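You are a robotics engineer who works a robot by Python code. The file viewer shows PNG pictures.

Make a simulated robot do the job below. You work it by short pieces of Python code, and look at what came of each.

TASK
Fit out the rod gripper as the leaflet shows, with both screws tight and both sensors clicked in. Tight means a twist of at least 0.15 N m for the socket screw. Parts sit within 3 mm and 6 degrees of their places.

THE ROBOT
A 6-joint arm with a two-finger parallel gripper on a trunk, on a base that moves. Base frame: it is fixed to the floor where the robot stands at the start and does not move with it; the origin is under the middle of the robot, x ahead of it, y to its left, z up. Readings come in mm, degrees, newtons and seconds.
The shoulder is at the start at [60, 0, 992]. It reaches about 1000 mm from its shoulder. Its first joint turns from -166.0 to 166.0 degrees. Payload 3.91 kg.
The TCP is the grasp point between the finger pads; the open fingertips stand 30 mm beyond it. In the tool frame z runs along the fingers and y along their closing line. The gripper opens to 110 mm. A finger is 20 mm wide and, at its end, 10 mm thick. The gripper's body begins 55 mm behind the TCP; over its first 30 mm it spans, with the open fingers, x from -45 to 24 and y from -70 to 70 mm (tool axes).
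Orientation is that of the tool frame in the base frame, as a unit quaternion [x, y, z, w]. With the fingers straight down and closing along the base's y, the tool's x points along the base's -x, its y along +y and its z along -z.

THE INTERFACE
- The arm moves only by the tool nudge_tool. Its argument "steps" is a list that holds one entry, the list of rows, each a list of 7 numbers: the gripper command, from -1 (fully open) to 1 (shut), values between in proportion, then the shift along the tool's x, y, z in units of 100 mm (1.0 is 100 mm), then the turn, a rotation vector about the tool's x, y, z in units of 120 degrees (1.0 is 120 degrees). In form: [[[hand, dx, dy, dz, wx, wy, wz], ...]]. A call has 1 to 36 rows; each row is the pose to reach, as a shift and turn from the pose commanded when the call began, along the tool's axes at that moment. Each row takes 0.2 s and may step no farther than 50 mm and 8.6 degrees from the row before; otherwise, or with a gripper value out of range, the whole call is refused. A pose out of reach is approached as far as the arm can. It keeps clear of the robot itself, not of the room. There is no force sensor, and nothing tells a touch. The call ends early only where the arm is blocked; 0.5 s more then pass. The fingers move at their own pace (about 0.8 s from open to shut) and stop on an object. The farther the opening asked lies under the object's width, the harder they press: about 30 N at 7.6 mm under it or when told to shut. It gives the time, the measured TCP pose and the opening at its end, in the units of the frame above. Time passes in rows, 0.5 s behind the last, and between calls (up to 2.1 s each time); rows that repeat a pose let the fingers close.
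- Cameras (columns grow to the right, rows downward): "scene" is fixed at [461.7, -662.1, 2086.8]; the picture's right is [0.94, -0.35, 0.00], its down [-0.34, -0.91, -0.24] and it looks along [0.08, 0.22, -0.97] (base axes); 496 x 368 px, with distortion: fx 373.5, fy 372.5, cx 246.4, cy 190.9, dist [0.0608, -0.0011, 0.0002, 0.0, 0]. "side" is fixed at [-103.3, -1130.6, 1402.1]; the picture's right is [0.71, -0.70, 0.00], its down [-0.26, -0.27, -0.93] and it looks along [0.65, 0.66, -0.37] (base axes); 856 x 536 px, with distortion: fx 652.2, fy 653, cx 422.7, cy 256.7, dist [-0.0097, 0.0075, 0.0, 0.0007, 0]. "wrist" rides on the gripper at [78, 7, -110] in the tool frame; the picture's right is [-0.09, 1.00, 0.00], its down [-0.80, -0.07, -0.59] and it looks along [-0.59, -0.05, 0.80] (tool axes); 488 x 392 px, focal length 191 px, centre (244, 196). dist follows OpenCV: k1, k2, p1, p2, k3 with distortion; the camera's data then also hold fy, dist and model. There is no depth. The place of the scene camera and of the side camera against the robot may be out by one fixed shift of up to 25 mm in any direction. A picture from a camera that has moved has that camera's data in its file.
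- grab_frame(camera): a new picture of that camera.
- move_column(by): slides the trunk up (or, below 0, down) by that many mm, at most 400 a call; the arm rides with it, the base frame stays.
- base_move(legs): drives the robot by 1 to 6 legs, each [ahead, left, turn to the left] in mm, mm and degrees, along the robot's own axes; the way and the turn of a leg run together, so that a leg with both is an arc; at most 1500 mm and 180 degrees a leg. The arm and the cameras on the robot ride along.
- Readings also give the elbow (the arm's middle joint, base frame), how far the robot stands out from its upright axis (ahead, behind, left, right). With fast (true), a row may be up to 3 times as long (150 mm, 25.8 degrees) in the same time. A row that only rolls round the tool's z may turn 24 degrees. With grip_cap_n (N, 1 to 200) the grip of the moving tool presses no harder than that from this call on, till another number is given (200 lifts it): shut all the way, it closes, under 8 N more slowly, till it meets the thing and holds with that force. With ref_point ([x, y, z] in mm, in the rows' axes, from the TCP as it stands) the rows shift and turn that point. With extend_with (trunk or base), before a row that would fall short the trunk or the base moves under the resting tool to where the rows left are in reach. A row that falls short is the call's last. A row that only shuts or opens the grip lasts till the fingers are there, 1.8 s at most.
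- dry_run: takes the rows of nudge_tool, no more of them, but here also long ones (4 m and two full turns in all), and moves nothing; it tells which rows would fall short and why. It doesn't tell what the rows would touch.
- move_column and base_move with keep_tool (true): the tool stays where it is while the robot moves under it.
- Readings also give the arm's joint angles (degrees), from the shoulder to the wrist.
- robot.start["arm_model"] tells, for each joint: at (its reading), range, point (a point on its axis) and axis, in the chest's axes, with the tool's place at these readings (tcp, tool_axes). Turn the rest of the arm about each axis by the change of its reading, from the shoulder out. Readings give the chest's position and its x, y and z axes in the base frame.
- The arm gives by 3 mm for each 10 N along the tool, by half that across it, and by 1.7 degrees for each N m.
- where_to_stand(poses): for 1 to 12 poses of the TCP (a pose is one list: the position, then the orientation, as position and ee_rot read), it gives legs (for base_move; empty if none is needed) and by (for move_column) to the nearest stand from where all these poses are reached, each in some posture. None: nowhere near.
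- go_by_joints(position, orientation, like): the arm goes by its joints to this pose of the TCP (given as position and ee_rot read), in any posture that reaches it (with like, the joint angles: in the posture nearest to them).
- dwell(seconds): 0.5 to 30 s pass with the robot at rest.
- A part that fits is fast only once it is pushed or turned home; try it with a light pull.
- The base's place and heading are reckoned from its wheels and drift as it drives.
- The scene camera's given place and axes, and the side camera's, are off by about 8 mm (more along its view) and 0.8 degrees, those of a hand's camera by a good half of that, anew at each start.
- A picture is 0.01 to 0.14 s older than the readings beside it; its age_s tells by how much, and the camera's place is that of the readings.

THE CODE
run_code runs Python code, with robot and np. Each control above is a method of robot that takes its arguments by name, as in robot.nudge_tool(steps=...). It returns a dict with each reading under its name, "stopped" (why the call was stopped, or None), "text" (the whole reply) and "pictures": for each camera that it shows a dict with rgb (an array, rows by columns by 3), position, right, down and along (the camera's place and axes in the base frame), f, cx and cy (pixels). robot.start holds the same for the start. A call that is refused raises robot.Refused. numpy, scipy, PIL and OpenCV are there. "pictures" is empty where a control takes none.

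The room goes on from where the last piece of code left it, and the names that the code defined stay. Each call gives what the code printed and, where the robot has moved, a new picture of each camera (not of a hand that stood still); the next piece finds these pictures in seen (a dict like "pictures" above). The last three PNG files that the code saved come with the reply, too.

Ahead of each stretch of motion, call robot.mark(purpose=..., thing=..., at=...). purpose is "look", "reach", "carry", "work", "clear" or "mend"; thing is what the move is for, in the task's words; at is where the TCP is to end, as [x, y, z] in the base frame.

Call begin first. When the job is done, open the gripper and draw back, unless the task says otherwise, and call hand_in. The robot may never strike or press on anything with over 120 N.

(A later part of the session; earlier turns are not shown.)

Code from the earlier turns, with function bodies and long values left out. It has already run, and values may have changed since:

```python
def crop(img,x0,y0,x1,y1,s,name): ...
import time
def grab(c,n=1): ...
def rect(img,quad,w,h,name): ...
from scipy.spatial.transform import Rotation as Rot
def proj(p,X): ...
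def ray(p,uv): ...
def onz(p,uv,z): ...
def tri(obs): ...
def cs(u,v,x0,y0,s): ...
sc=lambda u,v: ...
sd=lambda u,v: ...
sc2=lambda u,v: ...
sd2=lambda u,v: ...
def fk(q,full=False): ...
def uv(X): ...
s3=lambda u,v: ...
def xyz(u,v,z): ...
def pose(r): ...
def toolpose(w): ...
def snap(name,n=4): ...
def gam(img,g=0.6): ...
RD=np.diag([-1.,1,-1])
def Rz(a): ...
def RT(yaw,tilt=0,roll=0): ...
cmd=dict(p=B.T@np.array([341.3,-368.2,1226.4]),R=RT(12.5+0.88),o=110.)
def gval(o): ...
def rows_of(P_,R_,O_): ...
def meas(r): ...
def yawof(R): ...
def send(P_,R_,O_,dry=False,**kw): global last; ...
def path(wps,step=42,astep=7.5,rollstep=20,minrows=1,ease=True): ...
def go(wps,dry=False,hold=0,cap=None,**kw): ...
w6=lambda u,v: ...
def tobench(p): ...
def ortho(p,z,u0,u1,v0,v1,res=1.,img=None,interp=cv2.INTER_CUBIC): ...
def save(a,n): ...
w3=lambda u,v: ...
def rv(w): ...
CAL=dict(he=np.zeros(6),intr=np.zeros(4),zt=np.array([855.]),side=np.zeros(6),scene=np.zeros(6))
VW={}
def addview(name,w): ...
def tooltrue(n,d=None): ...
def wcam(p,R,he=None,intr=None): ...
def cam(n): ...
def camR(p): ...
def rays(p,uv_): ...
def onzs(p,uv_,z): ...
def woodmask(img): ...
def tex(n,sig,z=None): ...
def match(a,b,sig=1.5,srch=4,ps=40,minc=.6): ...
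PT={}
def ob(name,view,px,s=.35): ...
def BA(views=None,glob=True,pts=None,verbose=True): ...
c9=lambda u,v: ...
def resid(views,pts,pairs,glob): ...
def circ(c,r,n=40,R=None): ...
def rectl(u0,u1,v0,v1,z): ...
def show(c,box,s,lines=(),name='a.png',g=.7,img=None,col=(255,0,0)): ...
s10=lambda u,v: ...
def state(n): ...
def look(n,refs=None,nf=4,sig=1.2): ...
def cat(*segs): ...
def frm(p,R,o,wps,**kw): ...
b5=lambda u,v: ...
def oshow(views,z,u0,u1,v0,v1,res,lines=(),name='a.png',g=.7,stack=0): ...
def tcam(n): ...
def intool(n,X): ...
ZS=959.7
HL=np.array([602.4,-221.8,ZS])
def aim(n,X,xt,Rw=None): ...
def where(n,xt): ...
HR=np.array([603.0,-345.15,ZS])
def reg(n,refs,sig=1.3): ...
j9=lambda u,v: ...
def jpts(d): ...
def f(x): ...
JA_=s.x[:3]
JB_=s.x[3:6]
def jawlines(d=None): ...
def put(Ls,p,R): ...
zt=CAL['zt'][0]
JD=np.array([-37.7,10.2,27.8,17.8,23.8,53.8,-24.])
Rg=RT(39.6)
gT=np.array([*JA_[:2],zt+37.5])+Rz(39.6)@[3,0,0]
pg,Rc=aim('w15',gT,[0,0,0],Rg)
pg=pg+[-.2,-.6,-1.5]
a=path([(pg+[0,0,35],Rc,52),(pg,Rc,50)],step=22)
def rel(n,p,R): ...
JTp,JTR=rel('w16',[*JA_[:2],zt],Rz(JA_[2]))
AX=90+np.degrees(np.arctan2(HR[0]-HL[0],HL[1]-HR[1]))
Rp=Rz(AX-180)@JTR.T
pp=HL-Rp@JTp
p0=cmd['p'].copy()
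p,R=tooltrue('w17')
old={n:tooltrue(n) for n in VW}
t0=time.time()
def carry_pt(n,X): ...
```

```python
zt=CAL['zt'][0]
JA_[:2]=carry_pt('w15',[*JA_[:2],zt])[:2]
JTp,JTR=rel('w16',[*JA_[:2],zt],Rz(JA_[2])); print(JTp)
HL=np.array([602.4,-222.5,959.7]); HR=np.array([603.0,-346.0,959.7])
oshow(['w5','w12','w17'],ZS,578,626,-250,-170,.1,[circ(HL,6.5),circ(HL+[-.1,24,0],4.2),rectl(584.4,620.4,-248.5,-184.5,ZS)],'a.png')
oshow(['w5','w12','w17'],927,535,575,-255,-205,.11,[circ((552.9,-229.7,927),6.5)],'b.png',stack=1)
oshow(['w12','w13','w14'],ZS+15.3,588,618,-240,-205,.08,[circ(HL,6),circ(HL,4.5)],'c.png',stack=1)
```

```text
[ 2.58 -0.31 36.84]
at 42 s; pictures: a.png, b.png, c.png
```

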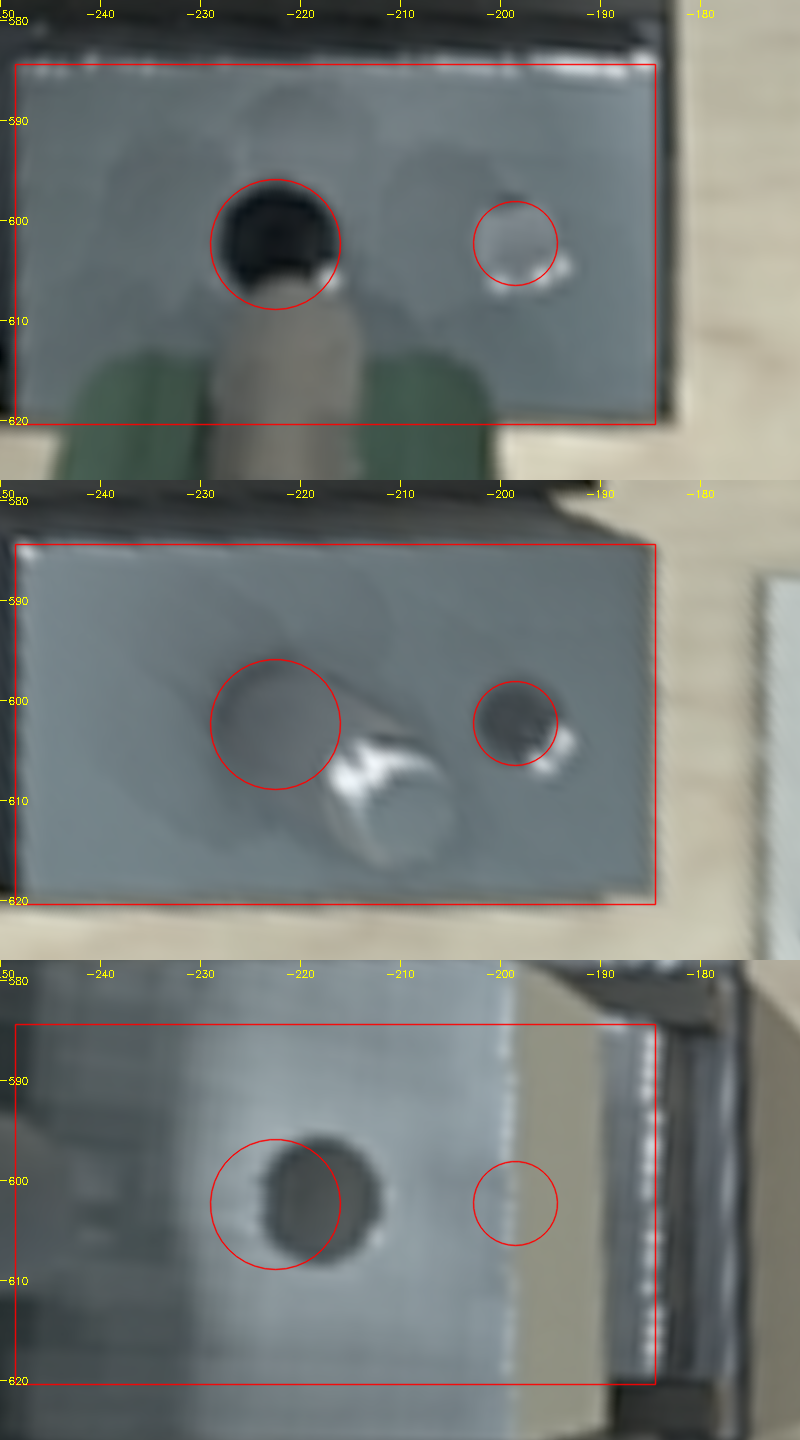

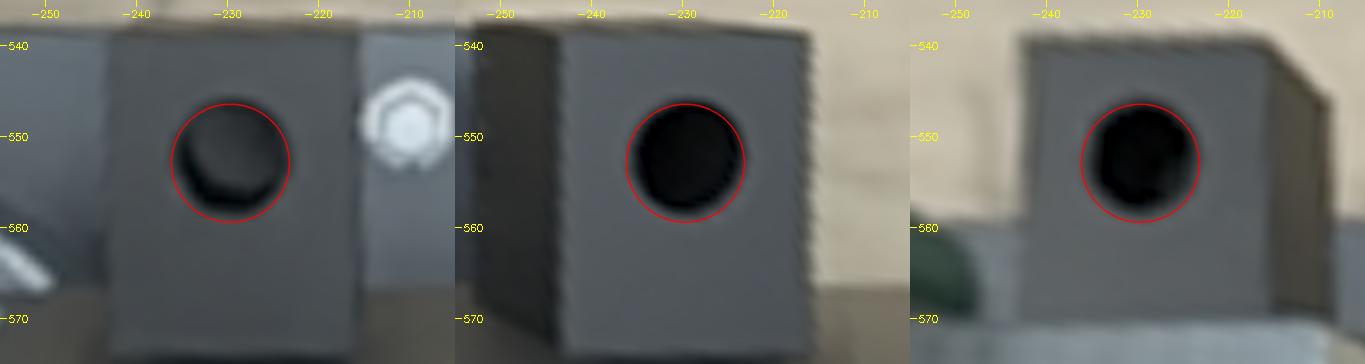

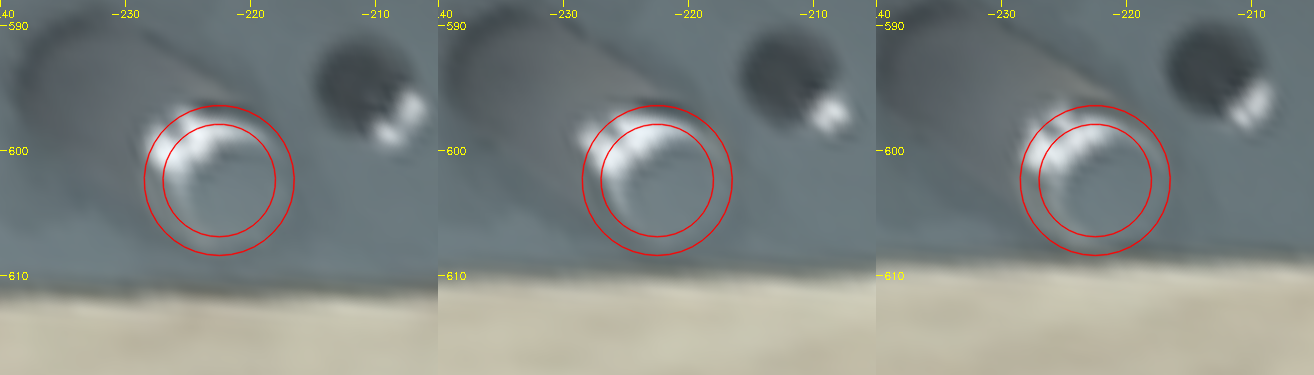

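```python
HL=np.array([602.3,-222.6,959.7]); HR=np.array([602.9,-346.0,959.7])
def err(n,X,Rw,xt,Rt_):
    p,R=tooltrue(n); e=p+R@xt-X; w=Rot.from_matrix(R@Rt_@Rw.T).as_rotvec(degrees=True); print('   part error',e,'rot',w); return e,w
RJ=Rz(AX-180); Rp=RJ@JTR.T
err('w17',HL,RJ,JTp,JTR)
p1,Rc=aim('w17',HL+[0,0,18.5],JTp,Rp); p1=p1+[.7,.4,0]
go([(p1,Rc,0)],minrows=2,hold=1)
look('w18',['w17','w5','w12','side']); e,w=err('w18',HL,RJ,JTp,JTR)
if np.abs(e[:2]).max()<1.6:
    p1,Rc=aim('w18',HL+[0,0,17],JTp,Rp)
    send([p1+[0,0,-k] for k in(0,2,4.5,7.5,10)],[Rc]*5,[0]*5)
    look('w19',['w18','w17','w5']); e,w=err('w19',HL,RJ,JTp,JTR)
n=list(VW)[-1]; p,R=tooltrue(n)
show(n,(170,90,310,235),7,put(put(jawlines(),JTp,JTR),p,R)+[(rectl(584.4,620.4,-248.5,-184.5,ZS),(0,255,0))])
```

```text
part error [ 2.79  1.43 24.15] rot [-0.32  0.05  0.12]
n=3 t=42.9 cmd=[ 600.61 -226.78 1013.39] meas-cmd=[1.24 1.4  0.31] rot=[-0.13  0.08  0.35] open=35.9 q=[-35.3, 38.9, 0.0, 87.2, 0.5, 53.6, 138.0] stop=None
  match w17 (56, array([0.02, 0.04]))
  match w5 (18, array([0.05, 0.11]))
  match w12 (9, array([0.07, 0.14]))
  match side (35, array([0.05, 0.13]))
  sd [0.03 0.03 0.02 0.01 0.01 0.  ]
w18 true [ 603.34 -225.54 1014.26] true-cmd [2.73 1.24 0.87] rot-cmd [-0.21  0.07  0.25] d [ 2.39  0.28 -0.48  0.04 -0.12  0.04] meas-true [-1.49  0.16 -0.56]
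   part error [ 0.69 -0.1  17.74] rot [0.07 0.02 0.11]
n=5 t=44.2 cmd=[ 599.9  -226.63 1002.65] meas-cmd=[ 2.39 -0.29  0.25] rot=[-0.05  0.11  0.46] open=35.9 q=[-35.3, 39.8, 0.0, 87.9, 0.5, 52.0, 138.0] stop=None
  match w18 (53, array([0.01, 0.06]))
  match w17 (55, array([0.01, 0.05]))
  match w5 (16, array([0.04, 0.08]))
  sd [0.02 0.02 0.01 0.01 0.01 0.  ]
w19 true [ 602.58 -226.08 1003.33] true-cmd [2.68 0.55 0.68] rot-cmd [-0.11  0.08  0.36] d [ 2.24 -0.3  -0.2  -0.08  0.01 -0.04] meas-true [-0.29 -0.84 -0.43]
   part error [-0.07 -0.63  6.82] rot [0.1  0.02 0.11]
at 44 s; pictures: scene, wrist, side, a.png
```

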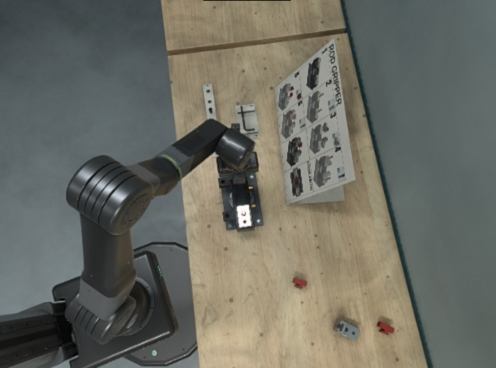

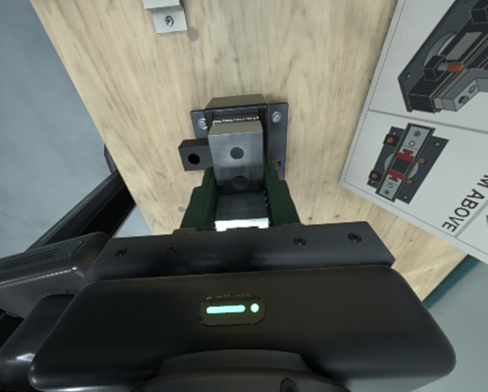

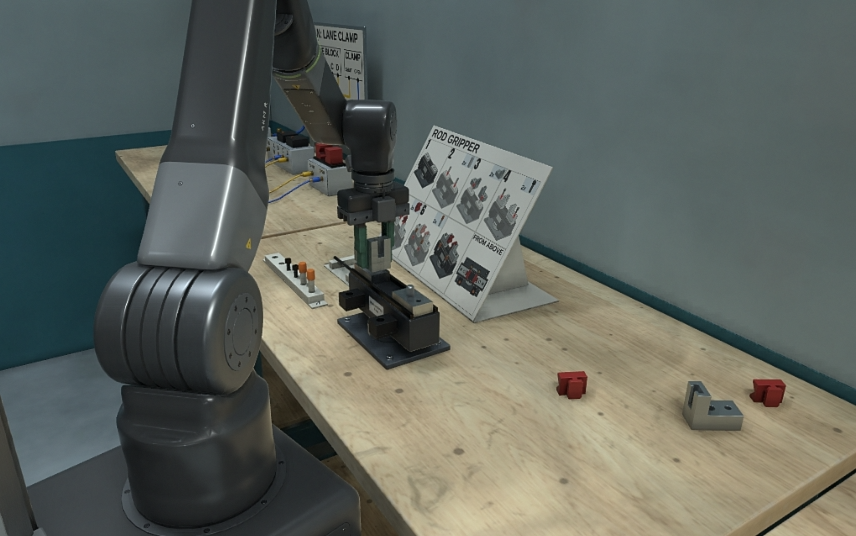

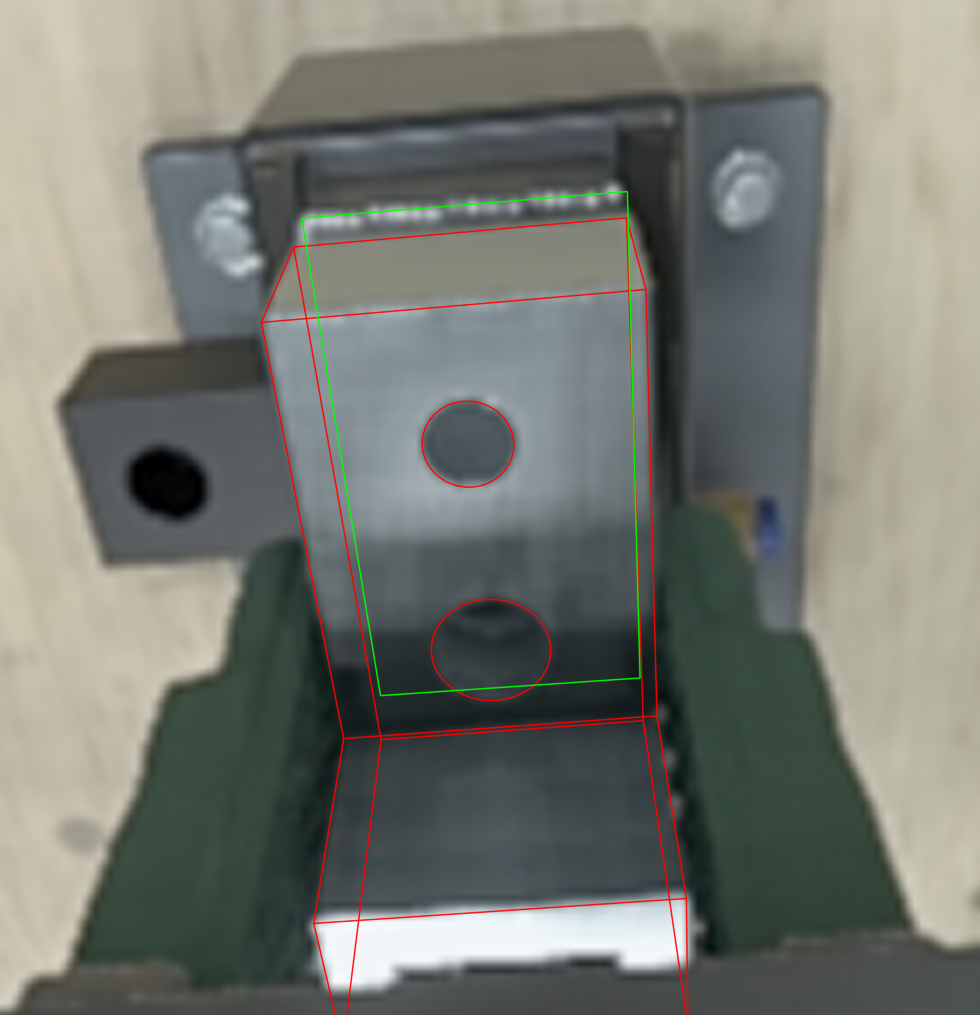

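```python
p1=cmd['p']+[0,.5,0]; Rc=rv([0,0,-.1])@cmd['R']
send([p1+[0,0,-k] for k in(3.5,7,9.5,11)],[Rc]*4,[0]*4)
look('w20',['w19','w18','w5']); e,w=err('w20',HL,RJ,JTp,JTR)
n='w20'; p,R=tooltrue(n)
show(n,(170,90,310,235),7,put(put(jawlines(),JTp,JTR),p,R)+[(rectl(584.4,620.4,-248.5,-184.5,ZS),(0,255,0))])
```

```text
n=4 t=45.2 cmd=[ 599.9  -226.13  991.65] meas-cmd=[1.04 0.24 5.35] rot=[-0.21  0.1  -0.1 ] open=35.9 q=[-35.4, 40.6, 0.0, 87.9, 0.3, 51.2, 138.7] stop=None
  match w19 (53, array([0.01, 0.04]))
  match w18 (48, array([0.01, 0.05]))
  match w5 (13, array([0.04, 0.11]))
  sd [0.03 0.02 0.01 0.01 0.01 0.  ]
w20 true [ 602.11 -225.39  996.92] true-cmd [2.21 0.74 5.27] rot-cmd [-0.22  0.03 -0.05] d [ 2.22  0.08  0.04 -0.07  0.04  0.06] meas-true [-1.18 -0.49  0.08]
   part error [-0.48 -0.01  0.4 ] rot [-0.01 -0.03 -0.4 ]
at 45 s; pictures: scene, wrist, side, a.png
```

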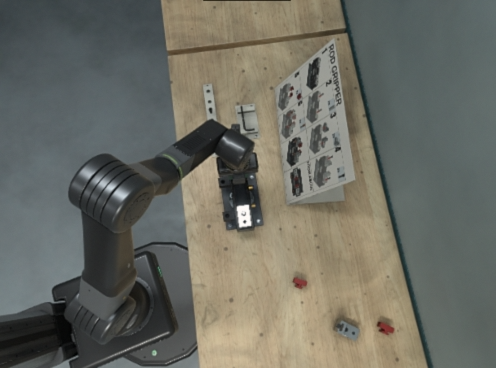

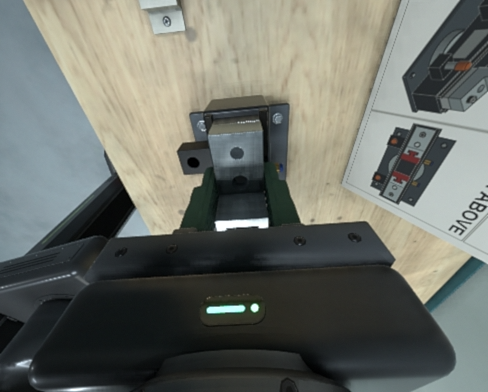

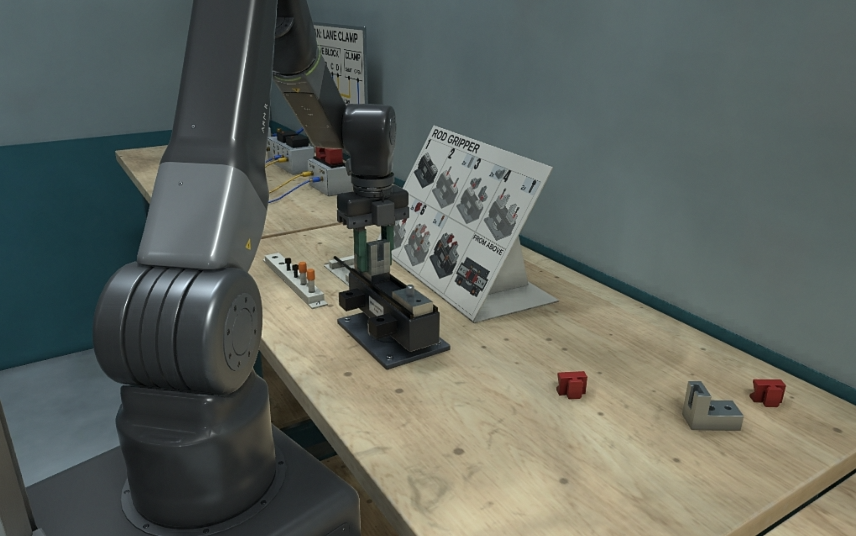

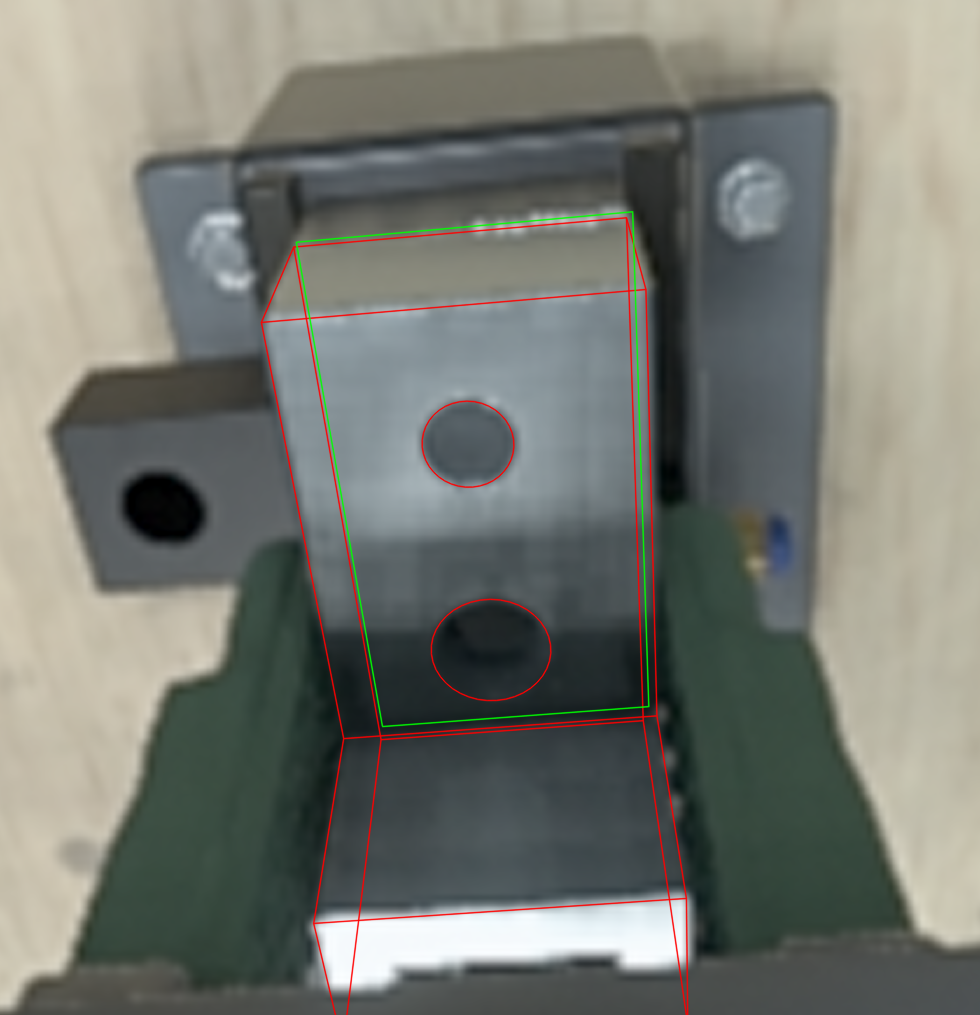

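```python
robot.mark(purpose='clear',thing='first jaw',at=xyz(602,-226,1050).tolist())
p1=cmd['p']+[0,0,4.3]; Rt=cmd['R']
send([p1,p1],[Rt]*2,[0,54])
JB_[:2]=carry_pt('w15',[*JB_[:2],zt])[:2]
gB=np.array([*JB_[:2],zt+37])+Rz(JB_[2])@[3,0,0]; Rg=RT(JB_[2]-180)
robot.mark(purpose='reach',thing='second jaw',at=xyz(*gB).tolist())
pg=gB-[.5,0,0]
go([(p1+[0,0,30],Rt,54),(p1+[6,-14,58],Rt,54),((720,-480,1040),RT(-60),54),(pg+[-10,14,80],RT(-36),54),(pg+[0,0,45],Rg,54),(pg+[0,0,8],Rg,54),(pg,Rg,54)],step=40)
look('w21',['w15','w16','side','scene'])
show('w21',(190,110,295,235),9,put(jawlines(),[*JB_[:2],zt],Rz(JB_[2])))
```

```text
n=2 t=46.1 cmd=[ 599.9  -226.13  995.95] meas-cmd=[0.64 0.67 1.15] rot=[-0.3   0.17 -0.1 ] open=54.0 q=[-35.5, 40.5, 0.0, 88.0, 0.3, 51.3, 138.8] stop=None
n=18 t=50.9 cmd=[ 852.8  -711.55  894.46] meas-cmd=[1.43 1.5  2.84] rot=[ 0.09 -0.13  0.05] open=54.0 q=[21.5, 63.9, 0.0, 59.1, 0.1, 56.9, 24.6] stop=None
  match w15 (5, array([0.11, 0.12]))
  match w16 (4, array([0.12, 0.19]))
  match side (30, array([0.16, 0.2 ]))
  match scene (28, array([0.18, 0.26]))
  sd [0.05 0.07 0.08 0.06 0.05 0.02]
w21 true [ 852.84 -709.14  897.03] true-cmd [0.04 2.4  2.56] rot-cmd [ 0.11 -0.07  0.1 ] d [ 0.4   1.89 -0.73 -0.01 -0.01  0.04] meas-true [ 1.39 -0.9   0.27]
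at 51 s; pictures: scene, wrist, side, a.png
```

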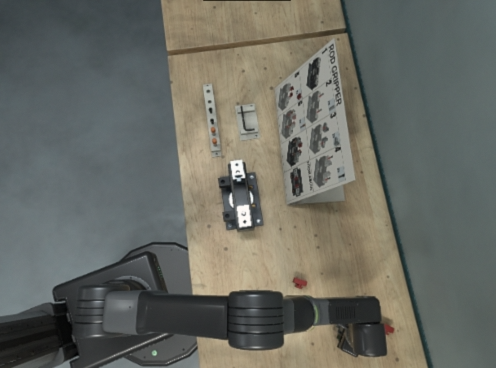

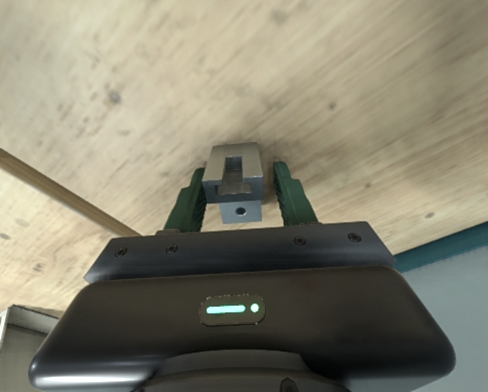

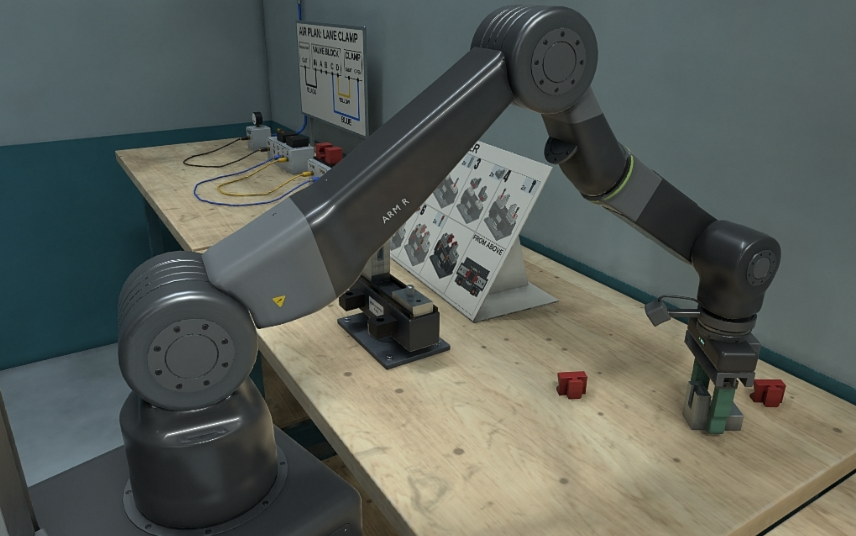

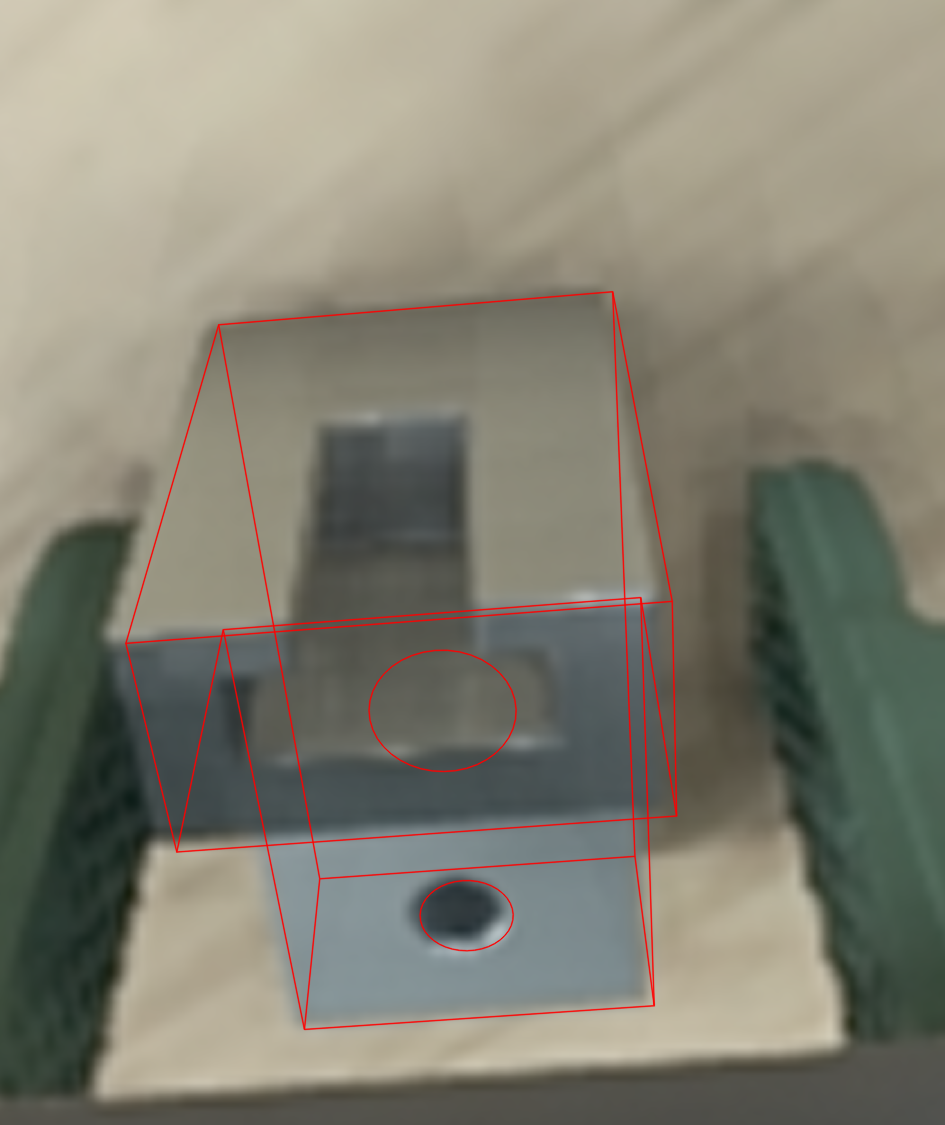

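```python
JD[4]=23.4; JD[5]=53.4
p,R=tooltrue('w21'); JB_[:2]+= (-.9*R[:,1])[:2]
gB=np.array([*JB_[:2],zt+37.5])+Rz(JB_[2])@[3,0,0]
pg,Rc=aim('w21',gB,[0,0,0],Rg); pg=pg+[0,.5,.7]
send([pg,pg,pg],[Rc]*3,[46,0,0])
look('w22',['w21','side','scene'])
robot.mark(purpose='carry',thing='second jaw',at=xyz(603,-343,997).tolist())
JTp2,JTR2=rel('w22',[*JB_[:2],zt],Rz(JB_[2])); print(JTp2,Rot.from_matrix(JTR2@RD@Rz(180)).as_rotvec(degrees=True))
RJ2=Rz(AX); Rp=RJ2@JTR2.T; pp=HR-Rp@JTp2-[2.3,0,0]
p0=cmd['p'].copy()
go([(p0+[0,0,14],cmd['R'],0),(p0+[-14,18,62],RT(-38),0),((660,-450,1030),RT(-72),0),(pp+[6,-24,36],RT(-87),0),(pp+[0,0,27],Rp,0),(pp+[0,0,20],Rp,0)],hold=1,step=40)
look('w23',['w17','w12','w5','w1','side'])
p,R=tooltrue('w23')
a=show(tcam('w22'),(195,125,285,235),8,put(jawlines(),JTp2,JTR2),None)
b=show('w23',(195,125,285,235),8,put(put(jawlines(),JTp2,JTR2),p,R)+[(rectl(585,621,-384,-320,ZS),(0,255,0))],None)
save(np.hstack([a,b]),'a.png'); err('w23',HR,RJ2,JTp2,JTR2)
```

```text
n=3 t=52.1 cmd=[ 852.77 -714.21  893.1 ] meas-cmd=[0.67 1.23 1.7 ] rot=[0.02 0.07 0.15] open=36.1 q=[21.7, 64.2, 0.0, 58.7, -0.1, 57.2, 24.4] stop=None
  match w21 (54, array([0.02, 0.05]))
  match side (29, array([0.14, 0.23]))
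  match scene (29, array([0.18, 0.28]))
  sd [0.02 0.02 0.01 0.01 0.02 0.01]
w22 true [ 853.14 -712.39  896.08] true-cmd [0.37 1.81 2.98] rot-cmd [0.07 0.08 0.24] d [-0.83  0.74  1.54 -0.06  0.01  0.03] meas-true [ 0.31 -0.59 -1.28]
[-2.74 -0.03 38.61] [-0.12 -0.1   0.14]
n=15 t=56.1 cmd=[ 600.69 -343.32 1018.32] meas-cmd=[ 0.44  1.53 -2.22] rot=[ 0.06 -0.1   0.31] open=36.1 q=[-25.1, 32.2, 0.0, 99.2, -0.1, 48.5, 127.9] stop=None
  match w17 (22, array([0.02, 0.09]))
  match w12 (12, array([0.05, 0.12]))
  match w5 (25, array([0.05, 0.05]))
  match w1 (39, array([0.07, 0.2 ]))
  match side (87, array([0.05, 0.12]))
  sd [0.03 0.04 0.02 0.01 0.01 0.  ]
w23 true [ 602.27 -341.34 1015.85] true-cmd [ 1.58  1.98 -2.47] rot-cmd [-0.14 -0.19  0.26] d [ 0.92  0.81 -0.09 -0.07  0.06 -0.05] meas-true [-1.14 -0.45  0.25]
   part error [-0.58  1.89 17.54] rot [-0.14 -0.19  0.26]
at 56 s; pictures: scene, wrist, side, a.png
```

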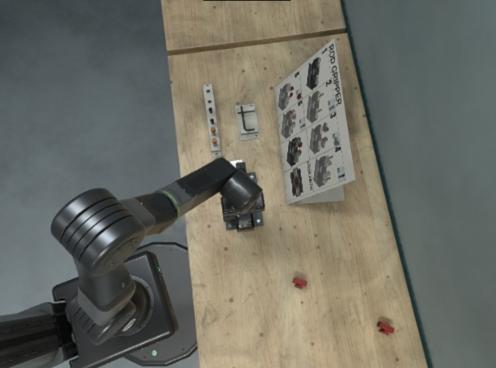

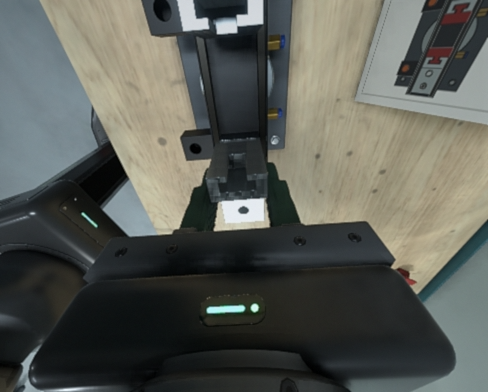

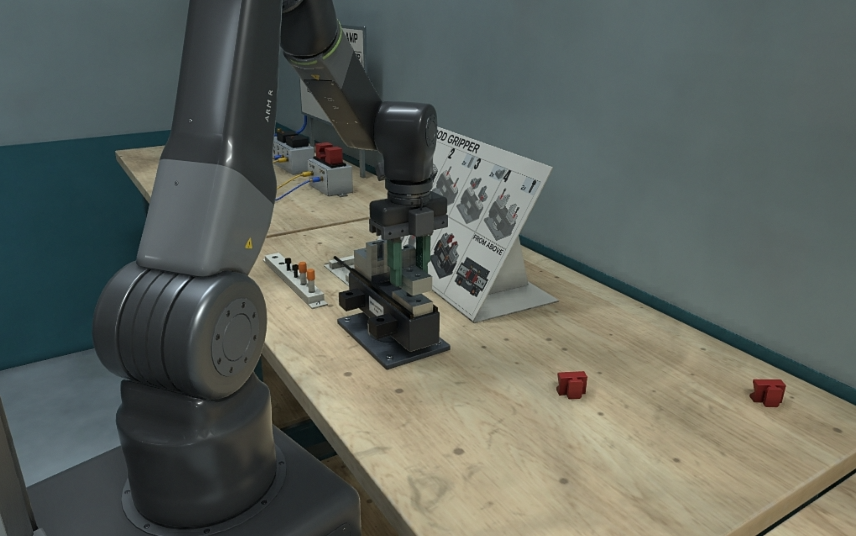

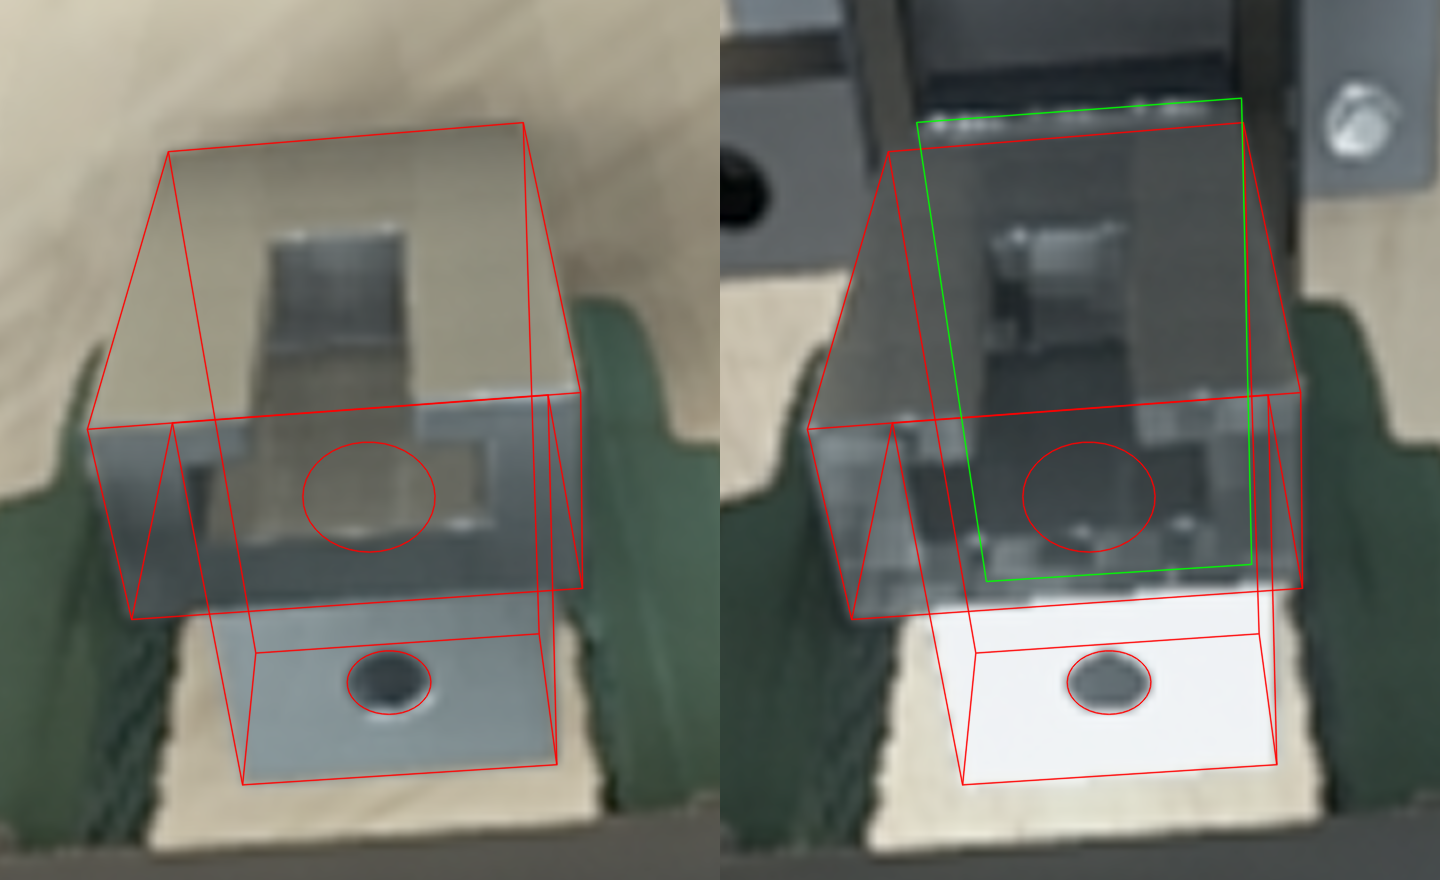

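```python
JTp2[1]=-.2
Rp=RJ2@JTR2.T
p1,Rc=aim('w23',HR+[0,0,17.3],JTp2,Rp); p1=p1+[0,.5,-.8]
send([p1+[0,0,-k] for k in(0,1.5,4,7,10)],[Rc]*5,[0]*5)
look('w24',['w23','w17','w5']); e,w=err('w24',HR,RJ2,JTp2,JTR2)
if e[2]<10.5:
    p1=cmd['p']-np.r_[.6*e[:2],0]; Rc=rv(-.6*w)@cmd['R']; dz=e[2]+4
    send([p1+[0,0,-k*dz] for k in(.33,.65,.87,1)],[Rc]*4,[0]*4)
    look('w25',['w24','w23','w5']); e,w=err('w25',HR,RJ2,JTp2,JTR2)
n=list(VW)[-1]; p,R=tooltrue(n)
show(n,(185,115,295,235),8,put(put(jawlines(),JTp2,JTR2),p,R)+[(rectl(585,621,-384,-320,ZS),(0,255,0))])
```

```text
n=5 t=57.4 cmd=[ 601.58 -344.81 1007.28] meas-cmd=[-0.31  0.99 -0.58] rot=[-0.24 -0.31 -0.01] open=36.1 q=[-24.8, 33.2, 0.0, 99.6, -0.1, 47.3, 128.1] stop=None
  match w23 (97, array([0.02, 0.04]))
  match w17 (21, array([0.03, 0.07]))
  match w5 (24, array([0.04, 0.06]))
  sd [0.02 0.02 0.01 0.01 0.   0.  ]
w24 true [ 603.38 -343.32 1007.47] true-cmd [1.8  1.49 0.18] rot-cmd [-0.33 -0.31  0.01] d [ 2.19 -0.36  0.55 -0.08  0.08 -0.02] meas-true [-2.11 -0.49 -0.77]
   part error [ 0.28 -0.12  9.16] rot [-0.19 -0.11 -0.24]
n=4 t=58.3 cmd=[ 601.41 -344.73  994.12] meas-cmd=[1.5  0.88 4.18] rot=[-0.21 -0.2  -0.31] open=36.1 q=[-24.7, 34.4, 0.0, 99.7, 0.4, 46.0, 127.7] stop=None
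  match w24 (89, array([0.02, 0.03]))
  match w23 (88, array([0.01, 0.04]))
  match w5 (24, array([0.05, 0.05]))
  sd [0.01 0.02 0.01 0.01 0.   0.  ]
w25 true [ 603.11 -343.    998.72] true-cmd [1.7  1.73 4.59] rot-cmd [-0.24 -0.18 -0.19] d [ 2.95  0.85  0.53 -0.   -0.15 -0.05] meas-true [-0.2  -0.85 -0.42]
   part error [-0.12  0.33  0.4 ] rot [ 0.02  0.09 -0.3 ]
at 58 s; pictures: scene, wrist, side, a.png
```

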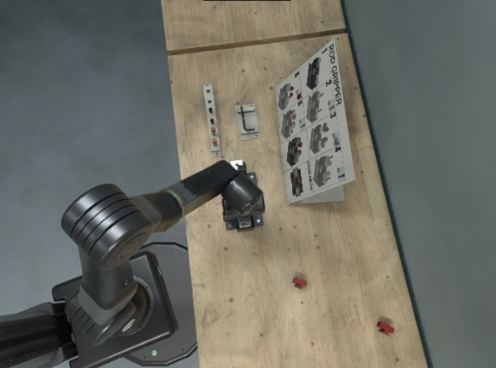

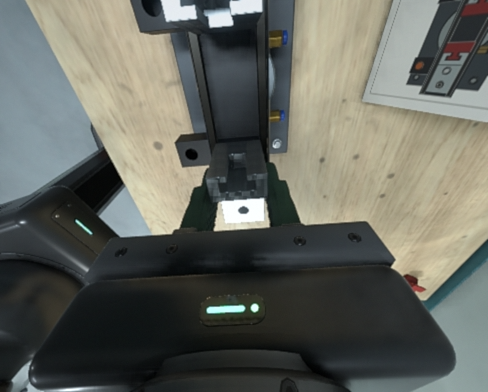

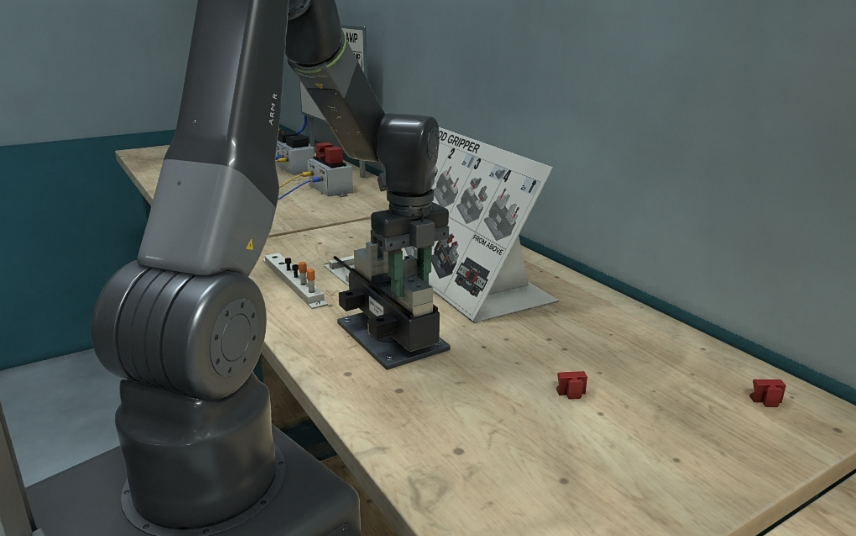

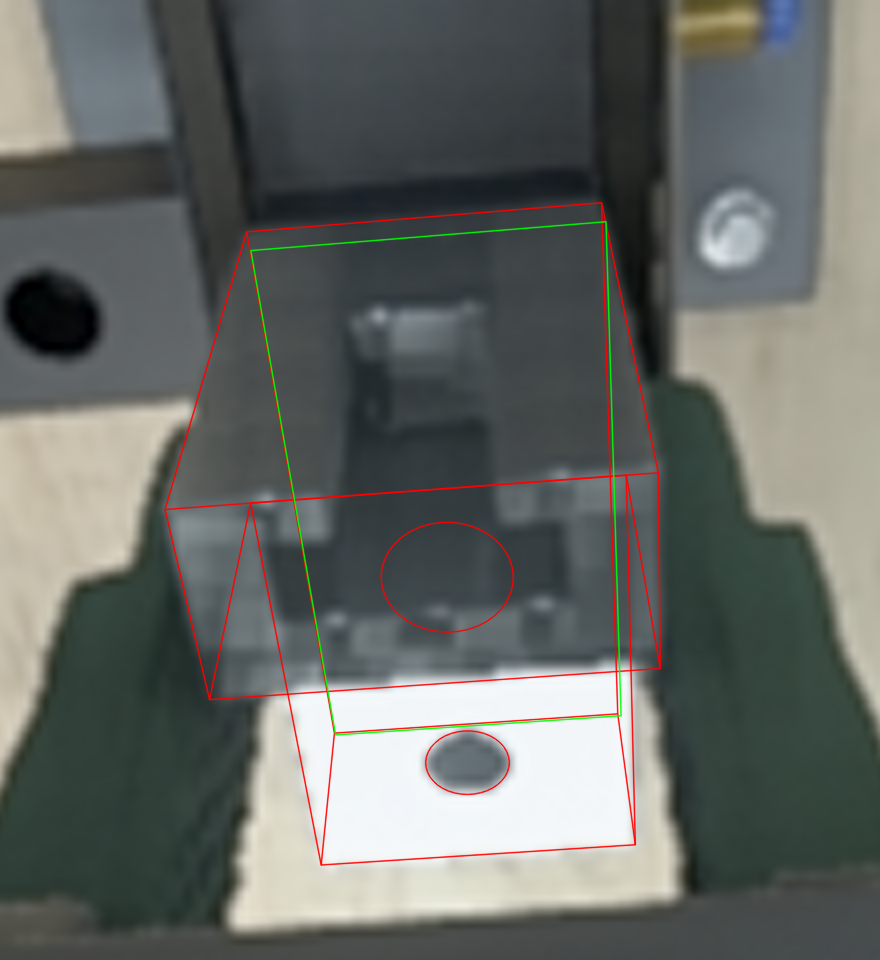

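```python
print(PT['scr1'],PT['scr2'])
def screwlines(c,zt_,hh=8,rh=6.5,rs=4,zb=875.):
    c=np.asarray(c,float)
    return [circ([*c,zt_],rh),circ([*c,zt_-hh],rh),circ([*c,zb],rs),circ([*c,zt_],3.2)]
S1c=(541.1,34.7); S2c=(541.4,-5.2)
Ls=screwlines(S1c,897.5,rh=6)+screwlines(S2c,897.5,rh=6)
a=show('w3',(120,160,210,210),12,Ls,None,g=.45); b=show('w10',(75,165,165,215),12,Ls,None,g=.45)
save(np.vstack([a,b]),'a.png')
a=show('w3',(120,160,210,210),12,(),None,g=.45); b=show('side',(275,250,320,290),15,Ls,None,g=.45); bb=np.zeros((600,1080,3)); bb[:,:675]=b
save(np.vstack([a,bb]),'b.png')
oshow(['w5','w9','scene'],879,625,700,-70,55,.17,name='c.png')
```

```text
[541.08  34.63 897.79] [540.93  -5.12 897.64]
at 58 s; pictures: a.png, b.png, c.png
```

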